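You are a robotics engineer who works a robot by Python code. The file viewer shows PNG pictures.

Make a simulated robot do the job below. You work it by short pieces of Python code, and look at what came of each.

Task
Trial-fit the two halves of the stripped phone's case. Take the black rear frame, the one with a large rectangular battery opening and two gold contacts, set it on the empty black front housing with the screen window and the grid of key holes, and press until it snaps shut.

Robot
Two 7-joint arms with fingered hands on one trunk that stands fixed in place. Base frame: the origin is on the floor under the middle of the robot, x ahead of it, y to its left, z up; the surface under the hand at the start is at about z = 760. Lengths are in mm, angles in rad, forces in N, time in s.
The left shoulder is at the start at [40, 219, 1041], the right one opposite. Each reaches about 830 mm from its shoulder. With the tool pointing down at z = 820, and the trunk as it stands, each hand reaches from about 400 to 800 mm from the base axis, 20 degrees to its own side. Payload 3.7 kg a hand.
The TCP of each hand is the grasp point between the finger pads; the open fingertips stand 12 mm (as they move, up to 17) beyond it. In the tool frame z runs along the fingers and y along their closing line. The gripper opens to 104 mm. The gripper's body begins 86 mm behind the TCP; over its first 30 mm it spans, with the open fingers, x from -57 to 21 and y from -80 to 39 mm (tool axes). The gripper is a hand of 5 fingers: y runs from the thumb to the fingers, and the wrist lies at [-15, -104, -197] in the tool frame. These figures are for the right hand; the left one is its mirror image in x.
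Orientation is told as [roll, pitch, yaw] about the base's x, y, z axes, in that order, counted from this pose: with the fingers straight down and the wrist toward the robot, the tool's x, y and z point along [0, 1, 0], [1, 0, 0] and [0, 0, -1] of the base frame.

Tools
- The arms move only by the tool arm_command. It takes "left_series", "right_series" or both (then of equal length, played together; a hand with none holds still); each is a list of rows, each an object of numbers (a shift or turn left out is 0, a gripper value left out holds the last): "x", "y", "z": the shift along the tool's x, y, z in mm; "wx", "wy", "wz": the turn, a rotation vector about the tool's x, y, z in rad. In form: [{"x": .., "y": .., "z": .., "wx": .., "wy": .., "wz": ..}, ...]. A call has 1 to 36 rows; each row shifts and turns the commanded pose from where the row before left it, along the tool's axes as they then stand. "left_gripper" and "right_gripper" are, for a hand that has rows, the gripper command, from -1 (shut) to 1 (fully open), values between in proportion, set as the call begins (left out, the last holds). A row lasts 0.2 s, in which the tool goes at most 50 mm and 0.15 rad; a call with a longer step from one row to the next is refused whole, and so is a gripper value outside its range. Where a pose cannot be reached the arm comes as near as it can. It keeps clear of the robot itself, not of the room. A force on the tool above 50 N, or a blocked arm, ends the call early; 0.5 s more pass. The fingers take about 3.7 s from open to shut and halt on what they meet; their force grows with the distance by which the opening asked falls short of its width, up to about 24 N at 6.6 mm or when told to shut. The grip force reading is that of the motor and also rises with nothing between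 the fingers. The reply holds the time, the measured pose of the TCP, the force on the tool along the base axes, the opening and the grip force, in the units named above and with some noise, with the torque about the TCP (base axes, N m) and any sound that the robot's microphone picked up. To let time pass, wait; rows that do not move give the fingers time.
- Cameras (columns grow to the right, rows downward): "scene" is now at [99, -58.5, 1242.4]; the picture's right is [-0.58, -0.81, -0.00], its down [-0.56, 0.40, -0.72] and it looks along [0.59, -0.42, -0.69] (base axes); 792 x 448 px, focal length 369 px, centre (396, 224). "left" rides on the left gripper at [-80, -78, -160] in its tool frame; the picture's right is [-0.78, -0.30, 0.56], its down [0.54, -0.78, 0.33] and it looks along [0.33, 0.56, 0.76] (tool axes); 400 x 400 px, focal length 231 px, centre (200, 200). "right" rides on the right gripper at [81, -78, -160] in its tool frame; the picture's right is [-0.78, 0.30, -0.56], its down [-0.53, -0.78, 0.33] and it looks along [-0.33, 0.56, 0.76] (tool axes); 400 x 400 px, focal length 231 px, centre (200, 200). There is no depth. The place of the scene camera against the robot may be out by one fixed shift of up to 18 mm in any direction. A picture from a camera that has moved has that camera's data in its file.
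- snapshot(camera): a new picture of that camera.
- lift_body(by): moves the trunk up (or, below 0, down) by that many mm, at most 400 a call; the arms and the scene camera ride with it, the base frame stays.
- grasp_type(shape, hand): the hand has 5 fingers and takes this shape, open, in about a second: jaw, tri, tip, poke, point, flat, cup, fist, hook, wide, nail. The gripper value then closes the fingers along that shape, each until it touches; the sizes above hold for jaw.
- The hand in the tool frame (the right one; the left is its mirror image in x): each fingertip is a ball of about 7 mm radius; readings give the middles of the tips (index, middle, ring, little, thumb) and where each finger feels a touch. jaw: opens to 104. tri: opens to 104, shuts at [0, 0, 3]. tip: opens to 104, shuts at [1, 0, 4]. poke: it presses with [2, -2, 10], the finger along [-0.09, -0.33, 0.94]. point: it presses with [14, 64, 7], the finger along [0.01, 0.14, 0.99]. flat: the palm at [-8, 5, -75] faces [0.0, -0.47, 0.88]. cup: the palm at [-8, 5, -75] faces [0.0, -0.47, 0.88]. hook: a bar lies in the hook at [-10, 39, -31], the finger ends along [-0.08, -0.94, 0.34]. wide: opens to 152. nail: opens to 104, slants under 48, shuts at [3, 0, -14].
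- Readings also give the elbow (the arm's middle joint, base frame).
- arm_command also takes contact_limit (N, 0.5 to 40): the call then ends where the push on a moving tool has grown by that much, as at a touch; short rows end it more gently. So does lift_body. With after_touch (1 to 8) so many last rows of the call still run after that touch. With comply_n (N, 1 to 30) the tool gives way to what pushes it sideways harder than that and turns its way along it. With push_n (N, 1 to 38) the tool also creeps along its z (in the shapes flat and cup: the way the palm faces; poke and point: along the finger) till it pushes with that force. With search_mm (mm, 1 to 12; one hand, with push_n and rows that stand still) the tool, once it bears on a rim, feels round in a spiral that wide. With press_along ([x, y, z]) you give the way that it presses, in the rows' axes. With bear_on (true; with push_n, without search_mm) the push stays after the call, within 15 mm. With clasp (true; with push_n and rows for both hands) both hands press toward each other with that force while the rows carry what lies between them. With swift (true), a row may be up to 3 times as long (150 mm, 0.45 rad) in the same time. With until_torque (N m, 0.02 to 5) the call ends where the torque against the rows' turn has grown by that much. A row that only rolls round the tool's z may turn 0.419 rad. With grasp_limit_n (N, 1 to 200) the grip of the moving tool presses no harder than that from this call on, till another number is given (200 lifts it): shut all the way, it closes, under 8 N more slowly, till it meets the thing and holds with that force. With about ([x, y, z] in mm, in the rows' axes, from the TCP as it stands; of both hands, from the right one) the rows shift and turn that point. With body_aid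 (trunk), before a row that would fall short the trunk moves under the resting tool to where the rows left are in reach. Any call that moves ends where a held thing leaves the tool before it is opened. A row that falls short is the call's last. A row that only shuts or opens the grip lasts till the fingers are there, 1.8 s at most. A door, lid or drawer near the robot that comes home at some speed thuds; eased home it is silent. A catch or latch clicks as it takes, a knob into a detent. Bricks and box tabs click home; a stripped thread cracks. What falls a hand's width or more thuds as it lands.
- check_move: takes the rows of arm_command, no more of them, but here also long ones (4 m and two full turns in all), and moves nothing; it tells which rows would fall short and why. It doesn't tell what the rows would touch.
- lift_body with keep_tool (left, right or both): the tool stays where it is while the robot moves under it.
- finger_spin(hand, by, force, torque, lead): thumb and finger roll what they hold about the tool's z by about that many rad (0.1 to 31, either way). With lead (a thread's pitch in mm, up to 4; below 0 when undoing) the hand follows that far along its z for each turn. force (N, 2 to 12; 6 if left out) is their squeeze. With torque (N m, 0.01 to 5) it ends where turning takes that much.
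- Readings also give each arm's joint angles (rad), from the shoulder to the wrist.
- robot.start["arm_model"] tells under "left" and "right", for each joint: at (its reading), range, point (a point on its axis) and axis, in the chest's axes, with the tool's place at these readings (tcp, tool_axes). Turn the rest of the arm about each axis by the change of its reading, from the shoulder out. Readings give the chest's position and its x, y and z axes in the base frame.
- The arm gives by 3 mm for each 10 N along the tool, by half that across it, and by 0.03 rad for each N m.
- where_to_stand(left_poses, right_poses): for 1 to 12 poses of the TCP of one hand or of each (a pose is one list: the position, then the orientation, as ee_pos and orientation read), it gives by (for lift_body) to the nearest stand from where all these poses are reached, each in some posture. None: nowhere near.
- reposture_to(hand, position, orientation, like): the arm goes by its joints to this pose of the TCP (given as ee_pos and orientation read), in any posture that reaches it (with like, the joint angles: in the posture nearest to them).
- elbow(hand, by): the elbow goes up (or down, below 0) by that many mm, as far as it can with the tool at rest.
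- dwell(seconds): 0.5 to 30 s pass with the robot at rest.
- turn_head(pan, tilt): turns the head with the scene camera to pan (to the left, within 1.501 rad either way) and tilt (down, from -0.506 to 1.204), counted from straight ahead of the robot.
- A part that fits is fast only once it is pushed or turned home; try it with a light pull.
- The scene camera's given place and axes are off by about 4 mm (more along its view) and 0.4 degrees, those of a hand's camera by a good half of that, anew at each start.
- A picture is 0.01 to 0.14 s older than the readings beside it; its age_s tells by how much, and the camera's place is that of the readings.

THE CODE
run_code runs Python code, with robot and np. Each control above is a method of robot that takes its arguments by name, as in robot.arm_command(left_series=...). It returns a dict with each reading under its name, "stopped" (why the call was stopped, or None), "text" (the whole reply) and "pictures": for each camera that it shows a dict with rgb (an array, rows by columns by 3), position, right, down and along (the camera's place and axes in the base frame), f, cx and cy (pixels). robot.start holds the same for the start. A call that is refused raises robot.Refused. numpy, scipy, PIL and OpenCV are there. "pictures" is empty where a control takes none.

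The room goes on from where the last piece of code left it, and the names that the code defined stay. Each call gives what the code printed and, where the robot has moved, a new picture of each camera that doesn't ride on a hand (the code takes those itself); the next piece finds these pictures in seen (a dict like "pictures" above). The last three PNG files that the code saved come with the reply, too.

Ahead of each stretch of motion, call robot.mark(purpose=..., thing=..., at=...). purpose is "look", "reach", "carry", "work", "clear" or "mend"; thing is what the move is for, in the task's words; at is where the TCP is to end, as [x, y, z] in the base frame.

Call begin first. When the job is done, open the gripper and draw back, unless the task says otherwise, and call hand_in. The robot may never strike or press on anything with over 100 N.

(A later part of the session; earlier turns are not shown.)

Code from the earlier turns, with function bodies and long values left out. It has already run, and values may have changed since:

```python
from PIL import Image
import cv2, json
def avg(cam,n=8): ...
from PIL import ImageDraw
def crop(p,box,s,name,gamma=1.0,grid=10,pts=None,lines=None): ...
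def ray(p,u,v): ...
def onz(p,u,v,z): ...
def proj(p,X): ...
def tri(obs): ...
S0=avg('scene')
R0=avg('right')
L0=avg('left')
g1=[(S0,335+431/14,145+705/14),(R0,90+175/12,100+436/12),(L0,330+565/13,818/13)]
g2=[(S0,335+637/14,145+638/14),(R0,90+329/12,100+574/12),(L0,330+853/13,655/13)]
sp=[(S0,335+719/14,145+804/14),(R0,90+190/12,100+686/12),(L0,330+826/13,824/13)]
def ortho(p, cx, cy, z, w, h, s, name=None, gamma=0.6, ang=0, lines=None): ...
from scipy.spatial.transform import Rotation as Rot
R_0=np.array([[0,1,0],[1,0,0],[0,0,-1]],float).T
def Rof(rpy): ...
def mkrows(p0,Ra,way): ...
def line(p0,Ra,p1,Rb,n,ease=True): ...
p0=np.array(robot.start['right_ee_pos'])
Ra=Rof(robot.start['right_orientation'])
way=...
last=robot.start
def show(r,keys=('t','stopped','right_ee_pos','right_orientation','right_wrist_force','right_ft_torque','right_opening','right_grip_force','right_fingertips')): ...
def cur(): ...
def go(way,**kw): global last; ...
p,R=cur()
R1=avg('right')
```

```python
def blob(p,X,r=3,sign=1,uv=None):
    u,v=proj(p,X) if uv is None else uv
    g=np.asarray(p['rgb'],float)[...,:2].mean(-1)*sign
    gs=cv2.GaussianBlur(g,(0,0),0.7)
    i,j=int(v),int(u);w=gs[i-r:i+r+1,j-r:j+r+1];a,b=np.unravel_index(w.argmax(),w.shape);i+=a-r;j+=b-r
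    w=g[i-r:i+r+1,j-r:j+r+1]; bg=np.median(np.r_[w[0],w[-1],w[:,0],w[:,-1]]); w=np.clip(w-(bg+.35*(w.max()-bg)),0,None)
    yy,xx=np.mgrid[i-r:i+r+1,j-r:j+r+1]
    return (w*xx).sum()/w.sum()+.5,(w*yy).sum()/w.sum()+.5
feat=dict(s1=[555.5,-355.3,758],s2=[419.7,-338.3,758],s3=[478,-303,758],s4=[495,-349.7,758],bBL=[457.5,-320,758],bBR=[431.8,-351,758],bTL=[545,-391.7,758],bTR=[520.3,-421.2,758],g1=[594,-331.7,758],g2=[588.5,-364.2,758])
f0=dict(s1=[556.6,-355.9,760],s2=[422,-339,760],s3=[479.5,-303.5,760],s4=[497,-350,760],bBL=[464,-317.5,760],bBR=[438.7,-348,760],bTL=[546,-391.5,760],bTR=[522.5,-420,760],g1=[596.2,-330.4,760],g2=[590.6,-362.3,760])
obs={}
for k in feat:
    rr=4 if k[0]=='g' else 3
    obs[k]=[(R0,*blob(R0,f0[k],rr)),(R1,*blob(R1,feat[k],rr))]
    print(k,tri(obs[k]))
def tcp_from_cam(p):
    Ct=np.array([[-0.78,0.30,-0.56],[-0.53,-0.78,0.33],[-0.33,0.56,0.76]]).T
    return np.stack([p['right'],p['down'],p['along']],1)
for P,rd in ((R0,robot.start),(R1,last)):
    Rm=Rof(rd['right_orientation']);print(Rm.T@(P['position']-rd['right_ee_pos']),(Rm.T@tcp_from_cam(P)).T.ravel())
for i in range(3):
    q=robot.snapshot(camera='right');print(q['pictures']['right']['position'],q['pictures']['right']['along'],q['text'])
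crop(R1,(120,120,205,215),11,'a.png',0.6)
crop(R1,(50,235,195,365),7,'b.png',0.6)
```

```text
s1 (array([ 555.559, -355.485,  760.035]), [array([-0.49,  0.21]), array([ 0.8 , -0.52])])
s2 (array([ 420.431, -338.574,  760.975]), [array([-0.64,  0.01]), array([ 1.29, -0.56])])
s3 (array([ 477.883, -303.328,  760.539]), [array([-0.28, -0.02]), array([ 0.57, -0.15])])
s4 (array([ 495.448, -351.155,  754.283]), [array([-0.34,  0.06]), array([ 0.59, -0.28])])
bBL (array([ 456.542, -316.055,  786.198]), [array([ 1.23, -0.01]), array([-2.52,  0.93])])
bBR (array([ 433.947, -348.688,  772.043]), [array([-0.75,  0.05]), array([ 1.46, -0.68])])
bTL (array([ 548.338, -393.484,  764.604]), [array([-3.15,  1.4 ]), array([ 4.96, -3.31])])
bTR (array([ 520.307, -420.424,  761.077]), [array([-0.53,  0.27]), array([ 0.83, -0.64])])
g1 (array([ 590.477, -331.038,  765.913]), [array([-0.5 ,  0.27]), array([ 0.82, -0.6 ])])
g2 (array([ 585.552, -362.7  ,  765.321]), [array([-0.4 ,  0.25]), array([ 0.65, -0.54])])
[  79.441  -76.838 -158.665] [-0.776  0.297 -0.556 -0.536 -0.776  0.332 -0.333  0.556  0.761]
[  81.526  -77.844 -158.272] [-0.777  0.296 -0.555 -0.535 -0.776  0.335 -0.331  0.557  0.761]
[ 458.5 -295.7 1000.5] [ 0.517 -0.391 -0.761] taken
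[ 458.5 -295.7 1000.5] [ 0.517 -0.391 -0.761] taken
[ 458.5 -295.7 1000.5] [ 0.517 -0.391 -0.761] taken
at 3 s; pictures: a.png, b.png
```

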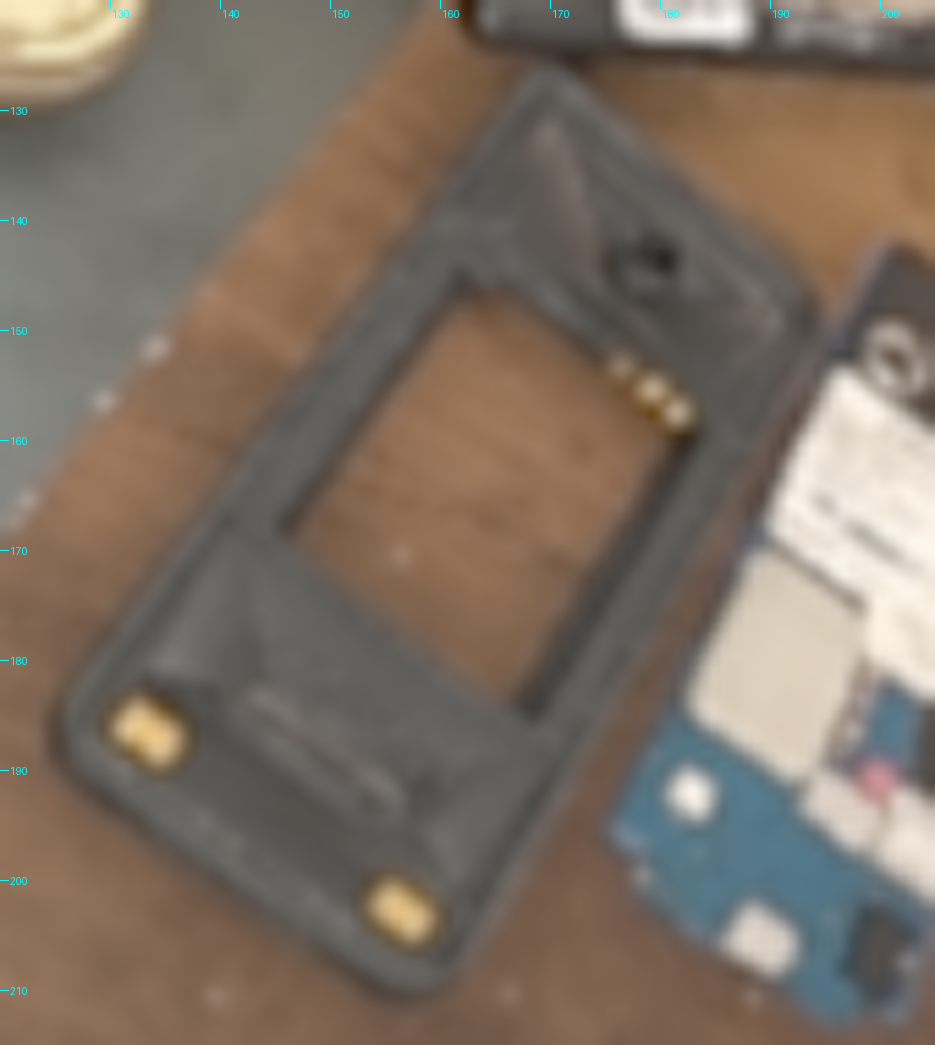

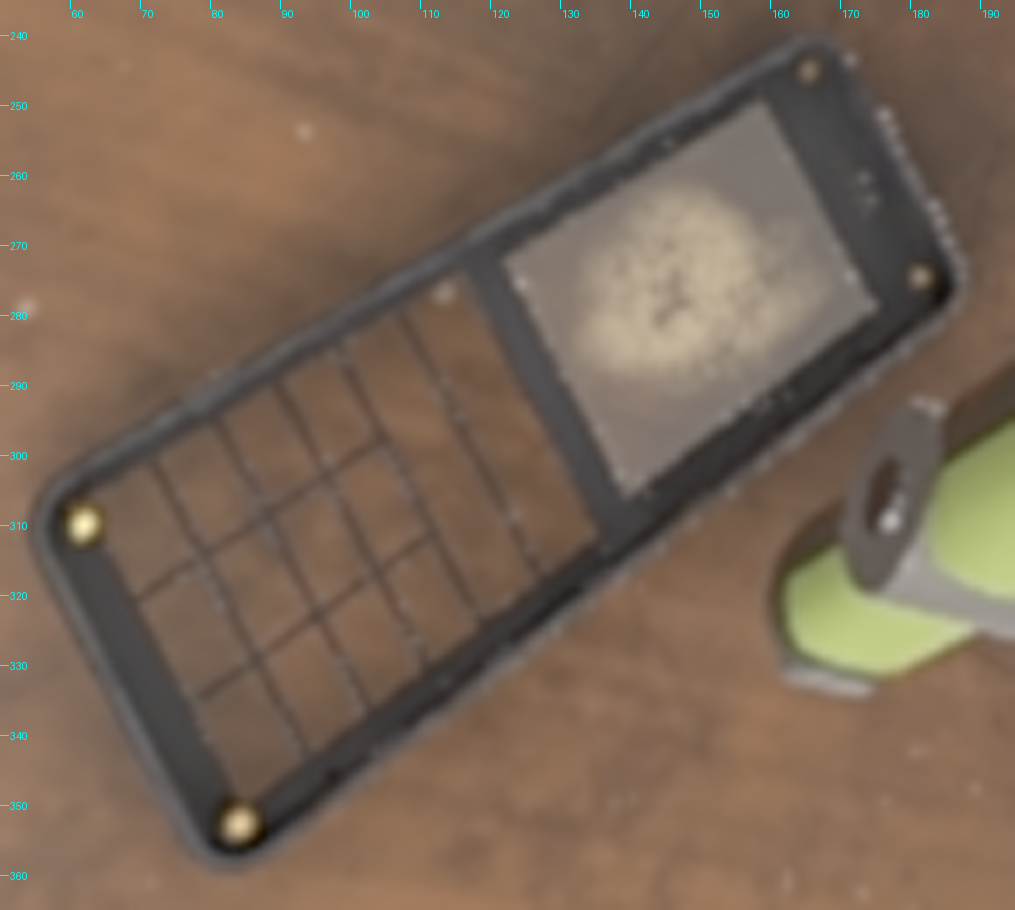

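```python
robot.mark(purpose='reach',thing='black rear frame',at=[599,-349,771])
last=robot.grasp_type(shape='tip',hand='right');show(last)
R1b=avg('right',3);print(R1b['position'])
crop(R1b,(100,120,340,360),4,'a.png',0.7,50)
```

```text
t: 3.8
right_ee_pos: [526.8, -385.9, 842.3]
right_orientation: [-0.004, 0.002, -0.106]
right_wrist_force: [0.3, -0.6, 0.1]
right_ft_torque: [-0.02, 0.0, 0.02]
right_opening: 103.0
right_grip_force: 0.1
right_shape: tip
right_fingertips: [[0.4, 58.0, 2.5], [-8.9, -2.8, -41.3], [-25.1, -8.1, -51.3], [-37.8, -9.3, -55.1], [0.0, -59.0, 2.3]]
right_joint angles: [0.707, 0.977, -0.367, 1.775, 0.866, -1.477, 0.466]
right_elbow: [172.7, -477.6, 912.5]
[ 458.6 -295.9 1000.4]
at 4 s; pictures: scene, a.png
```

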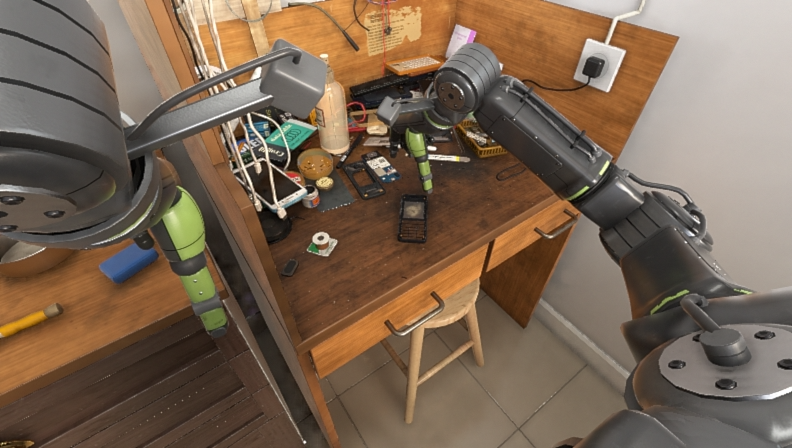

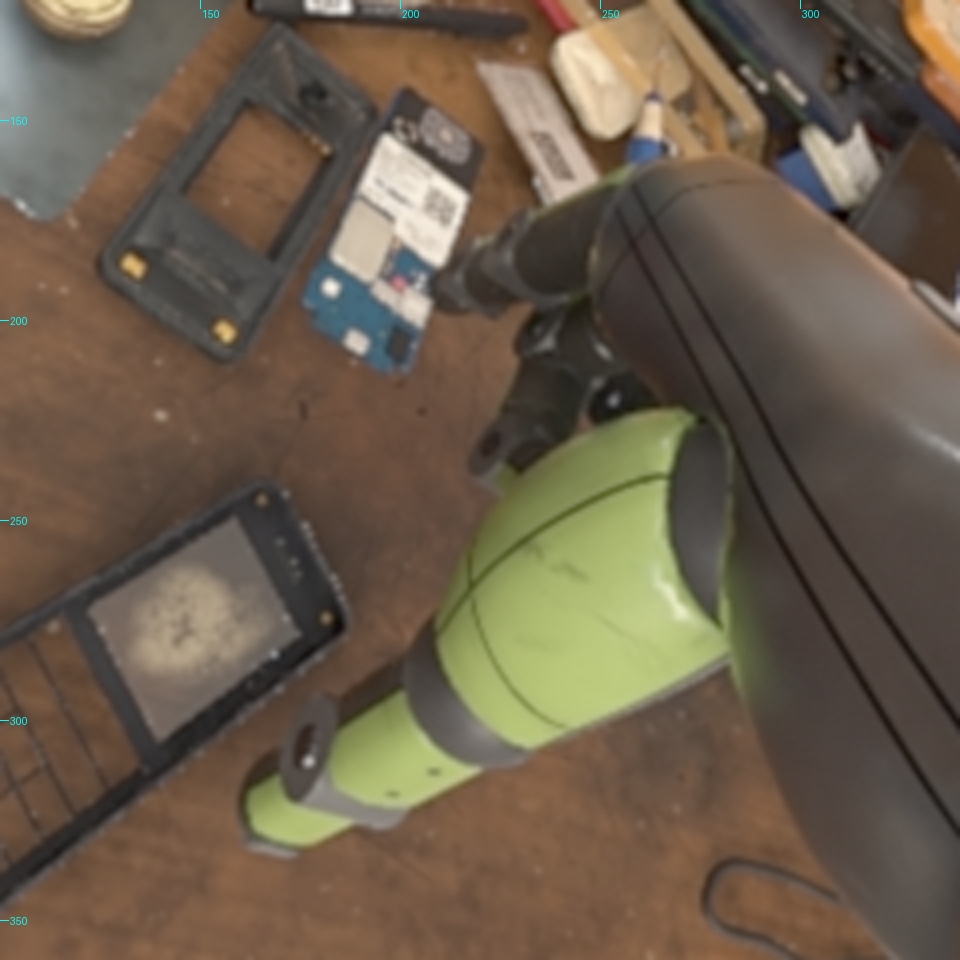

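```python
p,R=cur()
r=go(line(p,R,[599,-348.6,790],Rof([0,0,-.157]),8),right_gripper=0.02)
R2=avg('right');r2=last
crop(R2,(110,130,290,310),5,'a.png',0.6,20)
ortho(R2,640,-360,765,120,160,6,'b.png')
print(R2['position'],Rof(last['right_orientation']).T@(R2['position']-last['right_ee_pos']))
```

```text
t: 5.8
right_ee_pos: [601.1, -347.1, 791.3]
right_orientation: [0.0, 0.0, -0.155]
right_wrist_force: [0.0, 0.3, -0.1]
right_ft_torque: [0.01, -0.02, -0.01]
right_opening: 53.0
right_grip_force: 0.0
right_shape: tip
right_fingertips: [[0.9, 33.3, 3.7], [-8.6, -3.3, -47.1], [-25.5, -7.0, -54.9], [-36.2, -8.1, -62.1], [-0.1, -34.4, 3.3]]
right_joint angles: [0.826, 0.731, -0.518, 1.501, 0.654, -1.384, 0.475]
right_elbow: [229.6, -426.6, 891.4]
right joints allow a turn about the tool's z of: [1.92, -1.571]
[ 537.1 -254.1  948.9] [  82.005  -77.59  -157.6  ]
at 6 s; pictures: scene, a.png, b.png
```

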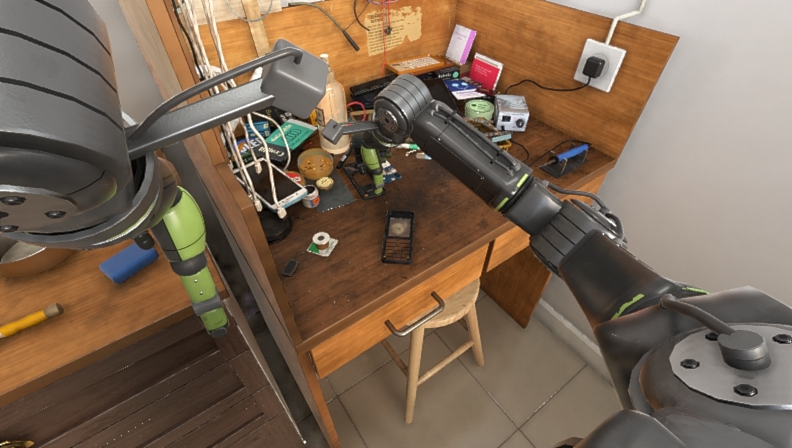

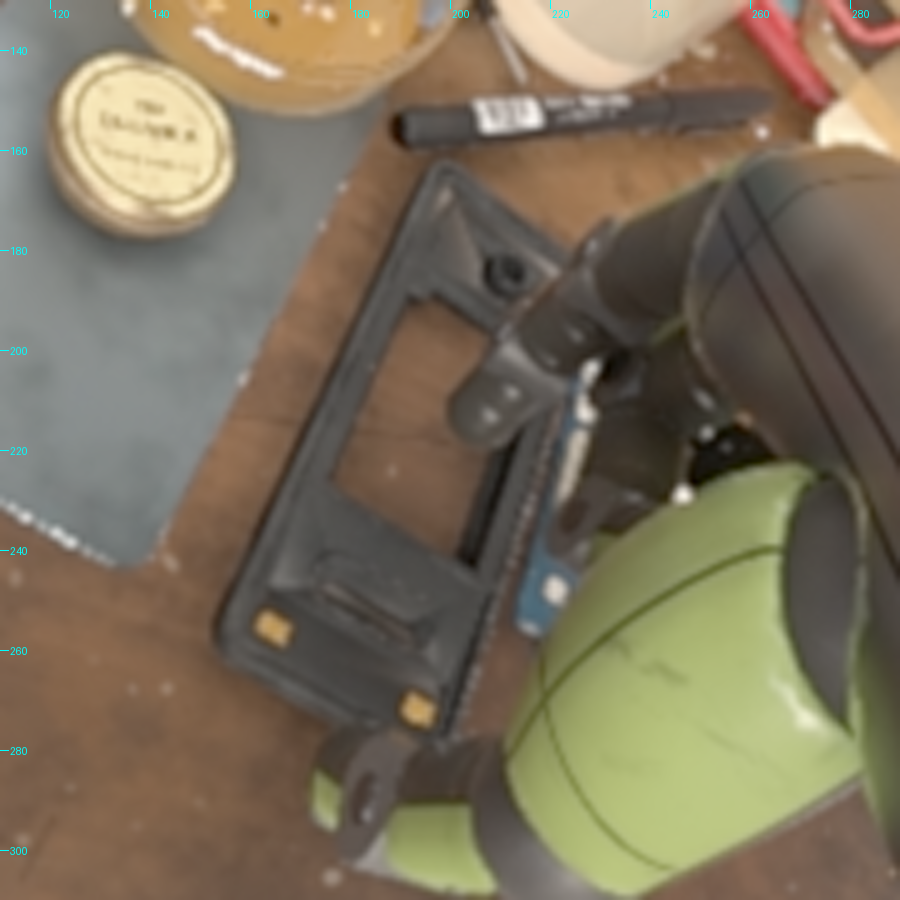

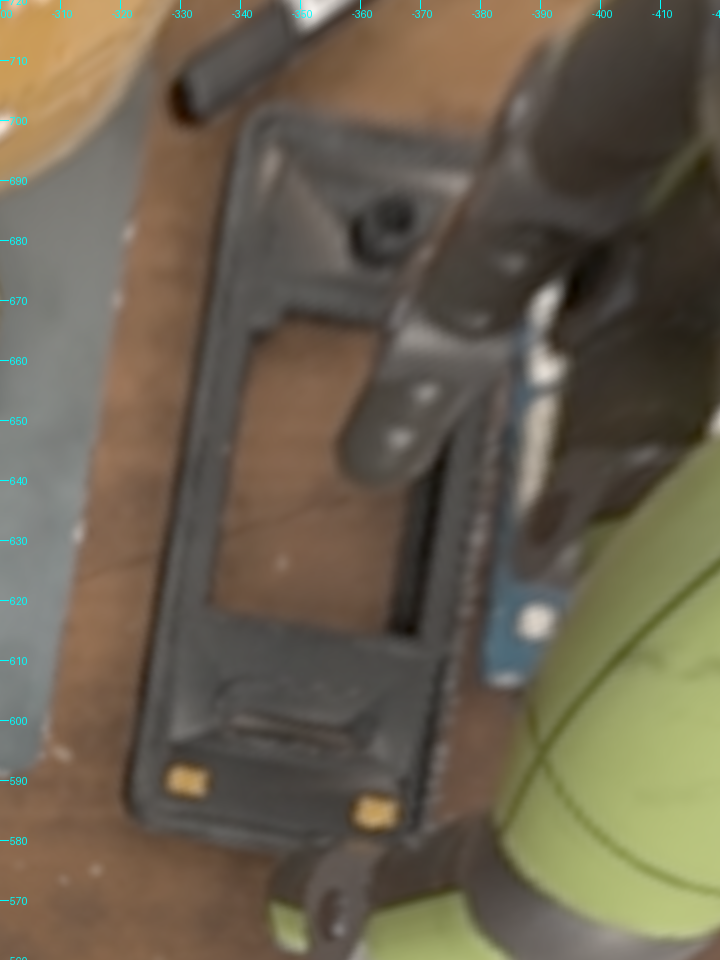

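```python
S2=avg('scene');L2=avg('left')
crop(R2,(0,0,400,400),2,'a.png',0.8,50)
a=ortho(S0,490,-360,760,200,220,4);b=ortho(S2,490,-360,760,200,220,4)
im=Image.new('RGB',(1600,880));im.paste(a,(0,0));im.paste(b,(800,0));im.save('b.png')
crop(L2,(0,0,400,400),2,'c.png',0.8,50)
print(S0['position'],S2['position'],S0['along'],S2['along'])
for k,X in dict(g1=[590,-331.2,765],g2=[584.7,-362.7,765],s1=[555.5,-355.4,760]).items():
    obs[k].append((R2,*blob(R2,X,5 if k[0]=='g' else 3)));print(k,tri(obs[k]),tri(obs[k][1:]))
o=[(R1,*blob(R1,[630,-349.4,758],2)),(R2,*blob(R2,[626.2,-347,765],2))];print(tri(o))
o=[(R1,*blob(R1,[577.2,-317.5,758],2)),(R2,*blob(R2,[575.2,-316,765],2))];print(tri(o))
print(last['text'])
```

```text
[  99.   -58.5 1242.4] [ 100.4  -57.6 1242. ] [ 0.586 -0.417 -0.695] [ 0.585 -0.417 -0.695]
g1 (array([ 589.808, -330.902,  766.512]), [array([-0.66,  0.27]), array([ 0.67, -0.38]), array([ 0.5 , -0.44])]) (array([ 589.301, -330.564,  766.158]), [array([ 0.13, -0.05]), array([-0.18,  0.08])])
g2 (array([ 584.77 , -362.48 ,  766.021]), [array([-0.59,  0.27]), array([ 0.53, -0.26]), array([ 0.5 , -0.53])]) (array([ 584.144, -362.005,  766.069]), [array([ 0.02, -0.01]), array([-0.03,  0.01])])
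s1 (array([ 555.186, -355.299,  760.266]), [array([-0.65,  0.22]), array([ 0.61, -0.34]), array([ 0.53, -0.43])]) (array([ 554.727, -354.962,  759.941]), [array([ 0.09, -0.03]), array([-0.12,  0.06])])
(array([ 627.701, -348.606,  762.117]), [array([-0.1 ,  0.06]), array([ 0.12, -0.09])])
(array([ 575.789, -317.325,  760.559]), [array([ 0.11, -0.03]), array([-0.16,  0.06])])
t: 5.8
left_ee_pos: [360.3, -31.1, 985.8]
left_orientation: [0.002, 0.003, 0.0]
left_wrist_force: [0.3, -1.0, -0.1]
left_ft_torque: [0.01, -0.03, 0.0]
left_opening: 103.5
left_grip_force: 0.0
left_shape: jaw
left_fingertips: [[-5.4, 58.6, 3.0], [10.6, 59.0, 3.3], [28.4, 60.4, 0.1], [42.7, 56.7, -19.1], [0.0, -58.5, 1.2]]
left_joint angles: [2.005, 0.227, -1.429, 2.066, 1.433, -1.749, 1.812]
left_elbow: [322.8, 271.8, 1173.1]
right_ee_pos: [601.1, -347.1, 791.3]
right_orientation: [0.0, 0.0, -0.155]
right_wrist_force: [0.0, 0.3, -0.1]
right_ft_torque: [0.01, -0.02, -0.01]
right_opening: 53.0
right_grip_force: 0.0
right_shape: tip
right_fingertips: [[0.9, 33.3, 3.7], [-8.6, -3.3, -47.1], [-25.5, -7.0, -54.9], [-36.2, -8.1, -62.1], [-0.1, -34.4, 3.3]]
right_joint angles: [0.826, 0.731, -0.518, 1.501, 0.654, -1.384, 0.475]
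right_elbow: [229.6, -426.6, 891.4]
right joints allow a turn about the tool's z of: [1.92, -1.571]
trunk travel left (down, up): [-278.0, 193.0]
chest position: [1.2, -0.6, 1039.6]
chest axes: [[1.0, 0.0, -0.0018], [0.0, 1.0, 0.0015], [0.0018, -0.0015, 1.0]]
head pan, tilt: [-0.62, 0.766]
at 6 s; pictures: a.png, b.png, c.png
```

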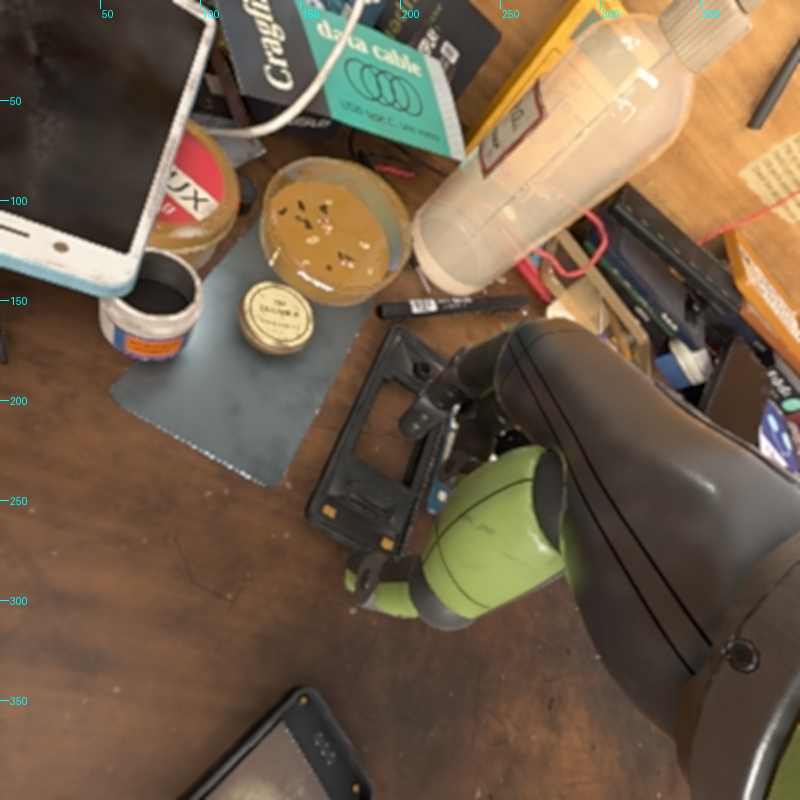

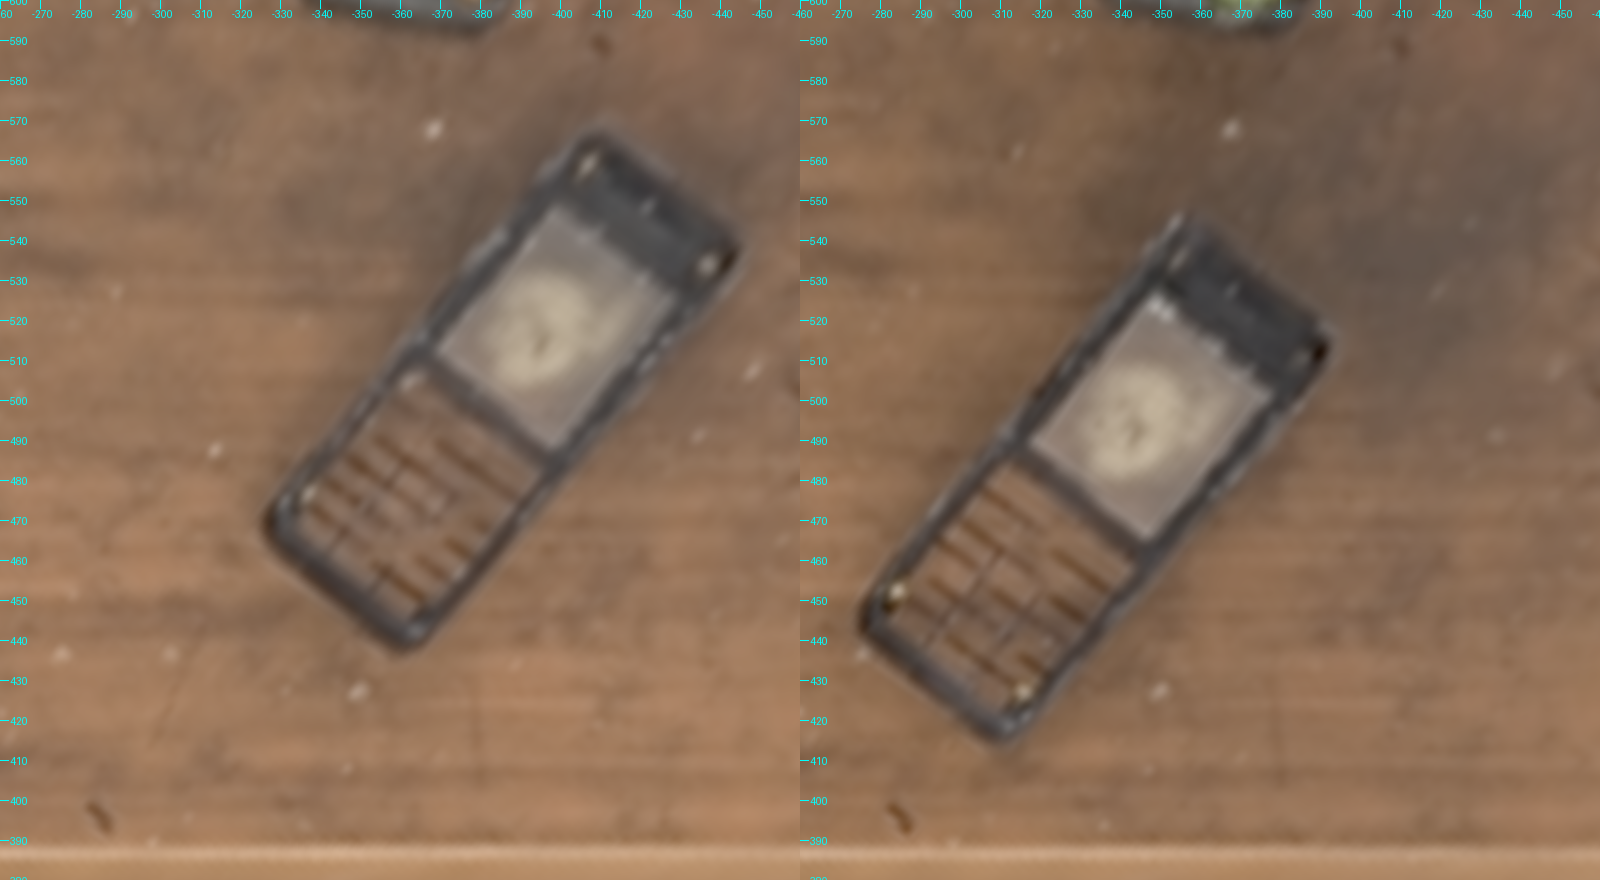

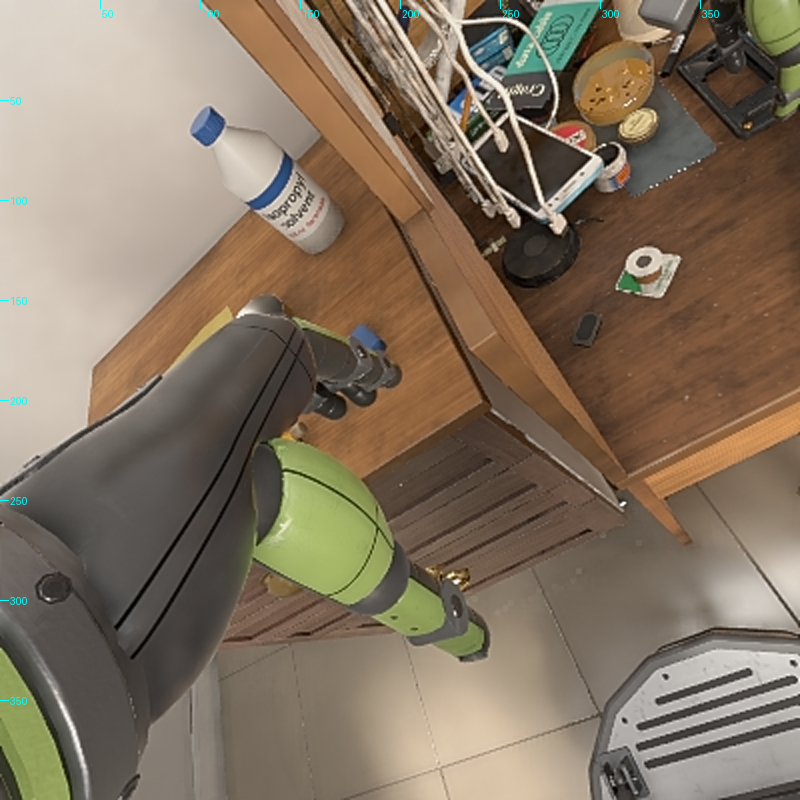

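```python
p,R=cur()
G=np.array([597.5,-348.8,776.]);RG=Rof([0,0,-.16])
way=line(p,R,G,RG,4,False)+[(G-[0,0,k],RG) for k in range(1,10)]
way.append((way[-1][0]+[0,0,1.0],RG))
r=go(way,contact_limit=2.5,after_touch=1)
R3=avg('right');r3=last
crop(R3,(130,140,270,300),6,'a.png',0.6,20)
print(R3['position'],Rof(last['right_orientation']).T@(R3['position']-last['right_ee_pos']))
L3=avg('left');crop(L3,(330,0,400,80),12,'b.png',0.6)
S3=avg('scene');crop(S3,(335,145,405,207),12,'c.png',0.6)
```

```text
t: 8.8
right_ee_pos: [598.3, -349.1, 771.4]
right_orientation: [0.001, 0.0, -0.163]
right_wrist_force: [-0.2, 0.8, 1.7]
right_ft_torque: [-0.06, -0.06, -0.04]
right_opening: 54.1
right_grip_force: 0.1
right_shape: tip
right_fingertips: [[0.5, 33.5, 4.9], [-8.6, -3.3, -47.1], [-25.5, -7.0, -54.9], [-36.2, -8.1, -62.1], [-0.1, -34.4, 3.3]]
right_touch: [[2.6, 37.0, 12.7], -, -, -, -]
right_joint angles: [0.785, 0.737, -0.515, 1.501, 0.641, -1.347, 0.487]
right_elbow: [221.7, -426.7, 878.8]
right joints allow a turn about the tool's z of: [1.92, -1.571]
a touch in row 10; it went on from row 14
[ 534.7 -256.8  932.2] [  80.916  -77.735 -160.719]
at 9 s; pictures: scene, a.png, b.png, c.png
```

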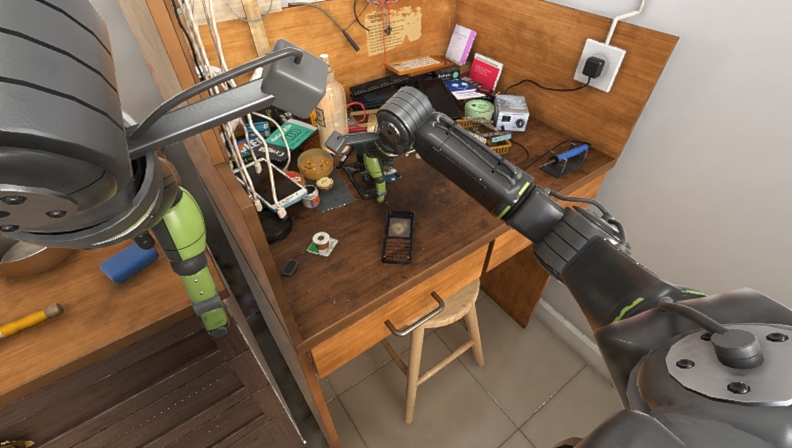

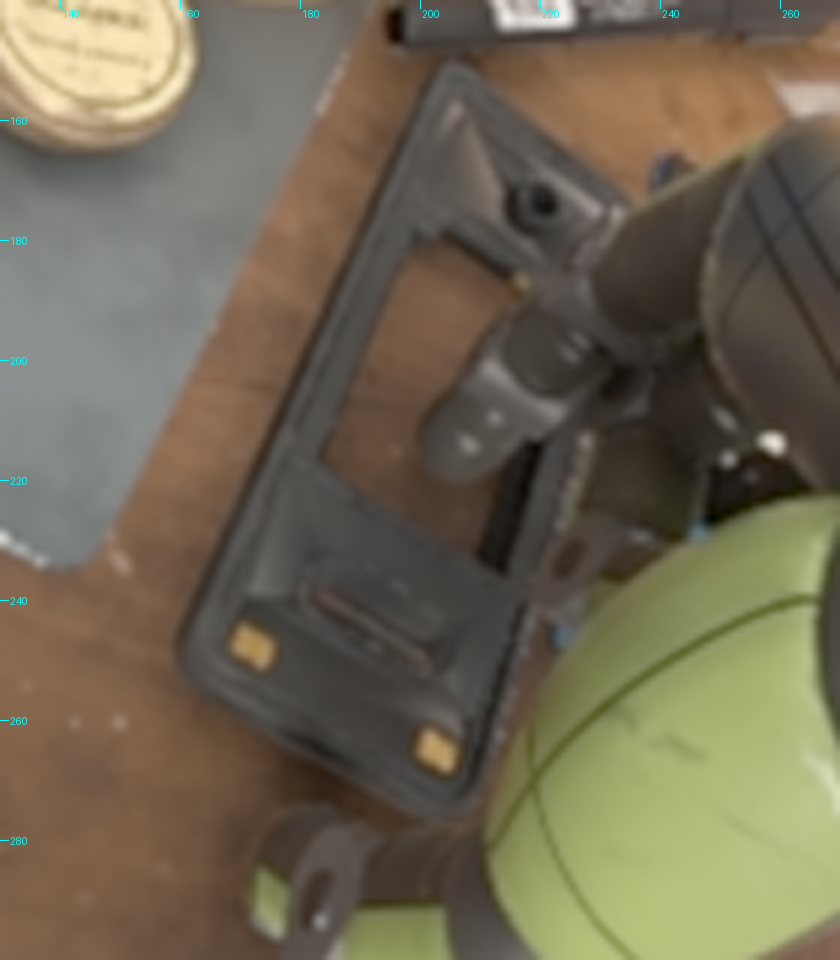

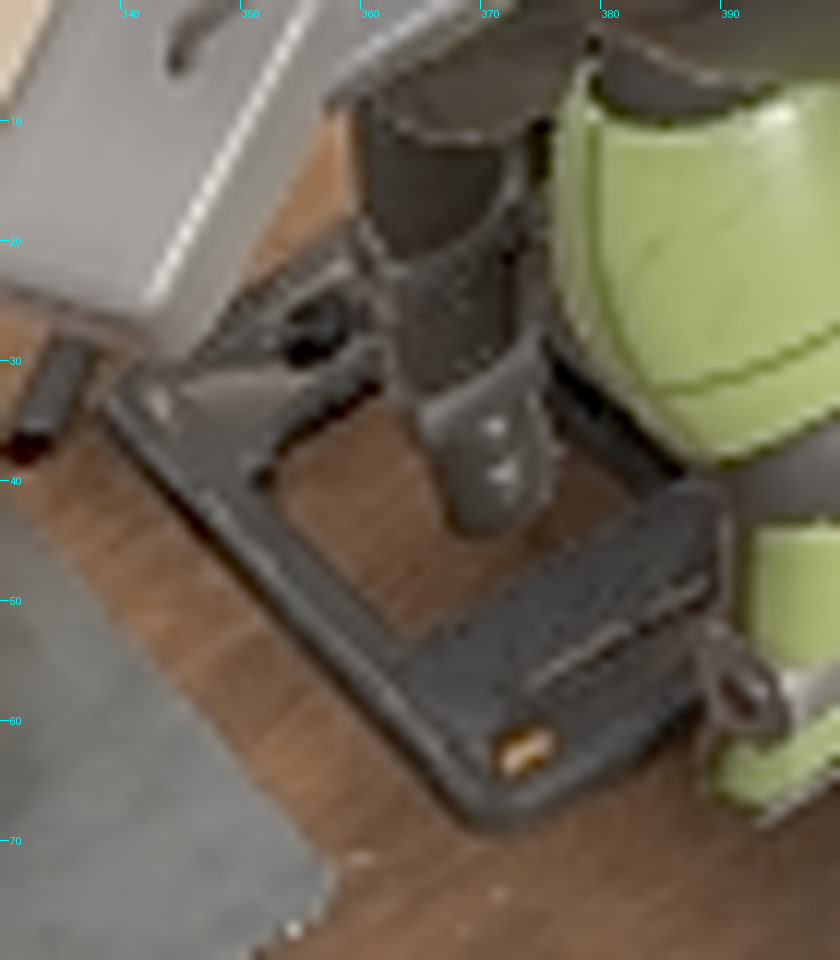

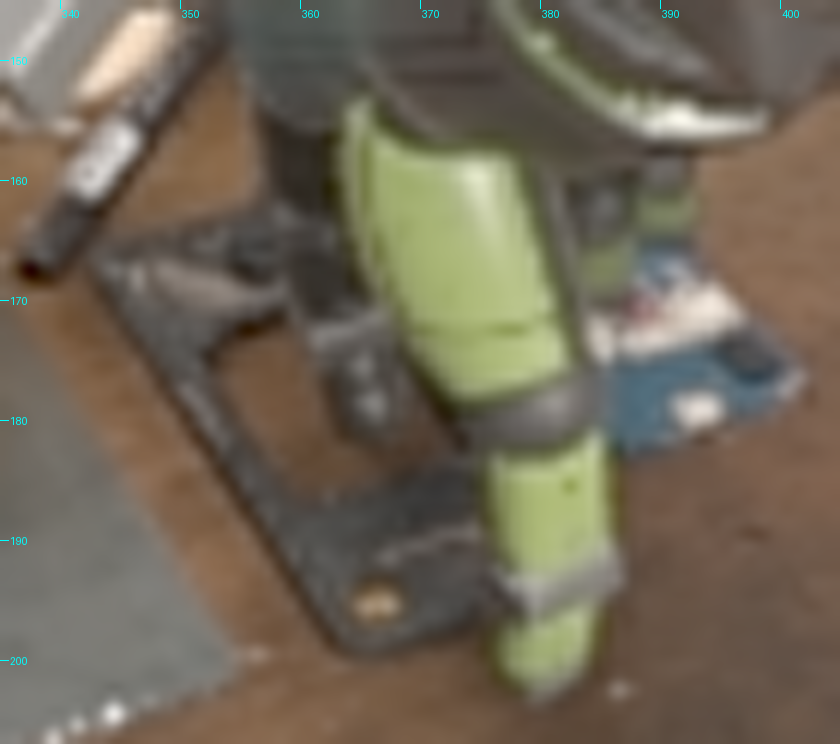

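```python
last=robot.arm_command(right_series=[dict(wx=-0.012,z=0.15),dict(wx=-0.012,z=0.15)]+[{}]*6,right_gripper=-1,grasp_limit_n=7);show(last)
R4=avg('right');r4=last
crop(R4,(130,140,270,300),6,'a.png',0.6,20)
print(R4['position'])
L4=avg('left');crop(L4,(330,0,400,80),12,'b.png',0.6)
```

```text
t: 10.8
right_ee_pos: [597.4, -349.0, 772.8]
right_orientation: [0.0, -0.027, -0.161]
right_wrist_force: [-1.5, 0.1, 2.5]
right_mean force: [-0.59, -0.01, 2.9]
right_ft_torque: [-0.02, -0.04, 0.02]
right_opening: 30.1
right_grip_force: 4.7
right_shape: tip
right_fingertips: [[0.8, 20.0, 4.2], [-9.1, -2.6, -53.0], [-25.0, -6.4, -59.4], [-35.6, -8.7, -65.7], [0.6, -25.6, 2.8]]
right_touch: [[-0.5, 17.2, 7.7], -, -, -, [0.3, -20.4, 6.1]]
right_joint angles: [0.764, 0.745, -0.51, 1.529, 0.625, -1.328, 0.503]
right_elbow: [219.0, -426.8, 877.1]
right joints allow a turn about the tool's z of: [1.92, -1.571]
[ 530.4 -255.9  930.3]
at 11 s; pictures: scene, a.png, b.png
```

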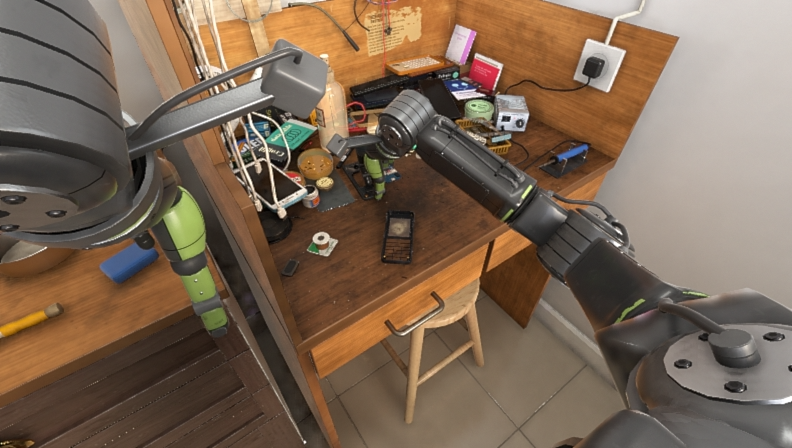

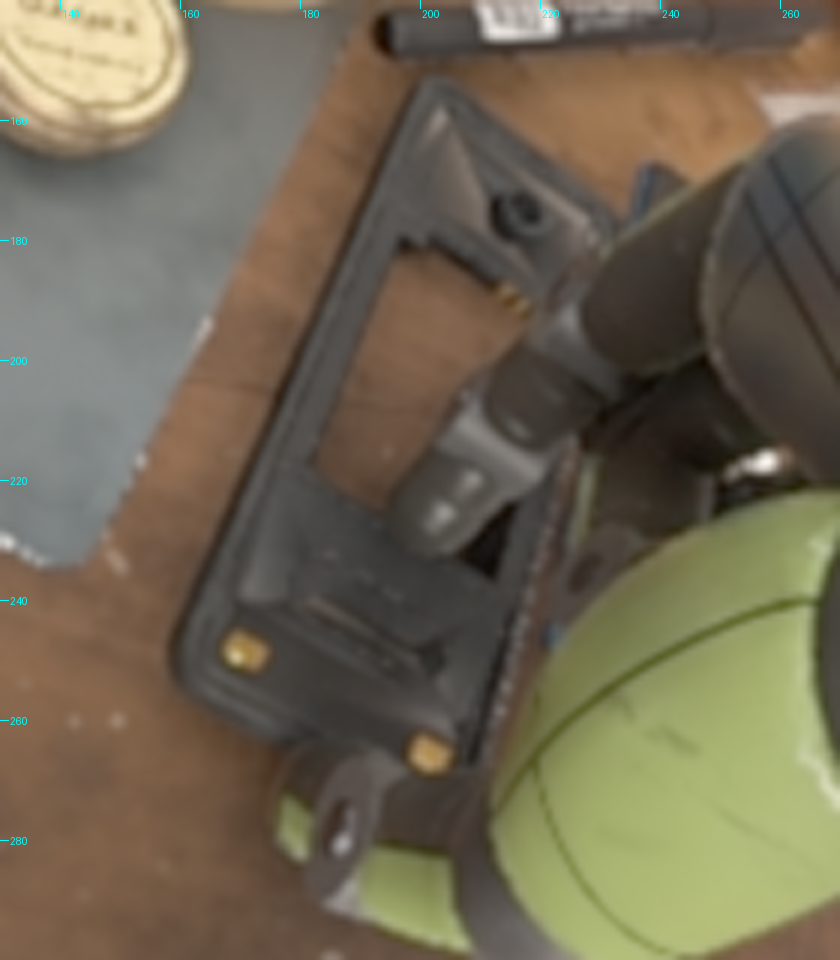

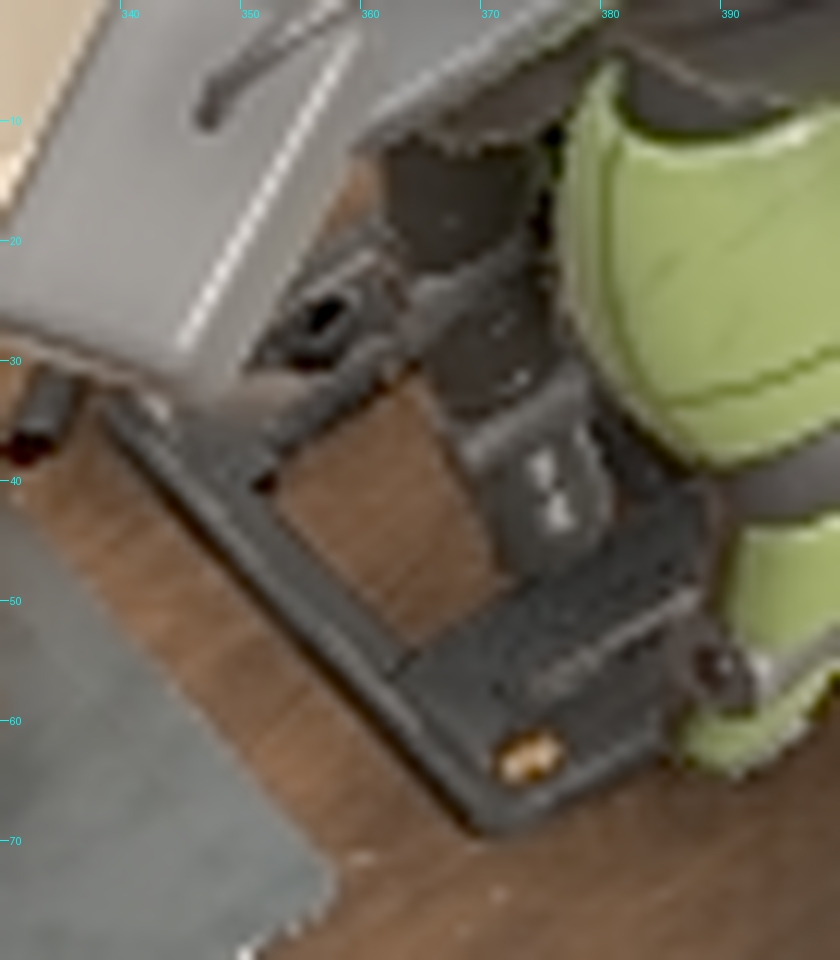

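```python
robot.mark(purpose='carry',thing='black rear frame',at=[435,-293,780])
p,R=cur()
r=go([(p+[0,0,h],R) for h in (1,3,7,13,21,28,32)])
R5=avg('right');r5=last
crop(R5,(130,140,270,300),6,'a.png',0.6,20)
print(R5['position'])
L5=avg('left');crop(L5,(320,0,400,80),12,'b.png',0.6)
```

```text
t: 12.5
right_ee_pos: [599.1, -349.5, 804.6]
right_orientation: [-0.001, -0.026, -0.163]
right_wrist_force: [0.6, -0.8, 0.2]
right_ft_torque: [-0.01, 0.0, 0.0]
right_opening: 24.7
right_grip_force: 6.9
right_shape: tip
right_fingertips: [[1.3, 16.4, 2.6], [-9.3, -3.2, -58.3], [-24.2, -3.9, -65.6], [-36.1, -5.3, -70.2], [-0.1, -20.2, 1.6]]
right_touch: [[-4.6, 15.7, 9.6], -, -, -, [-5.2, -21.4, 10.7]]
right_joint angles: [0.826, 0.747, -0.501, 1.541, 0.648, -1.4, 0.49]
right_elbow: [228.1, -430.4, 890.6]
right joints allow a turn about the tool's z of: [2.094, -1.571]
[ 532.6 -256.2  961.8]
at 13 s; pictures: scene, a.png, b.png
```

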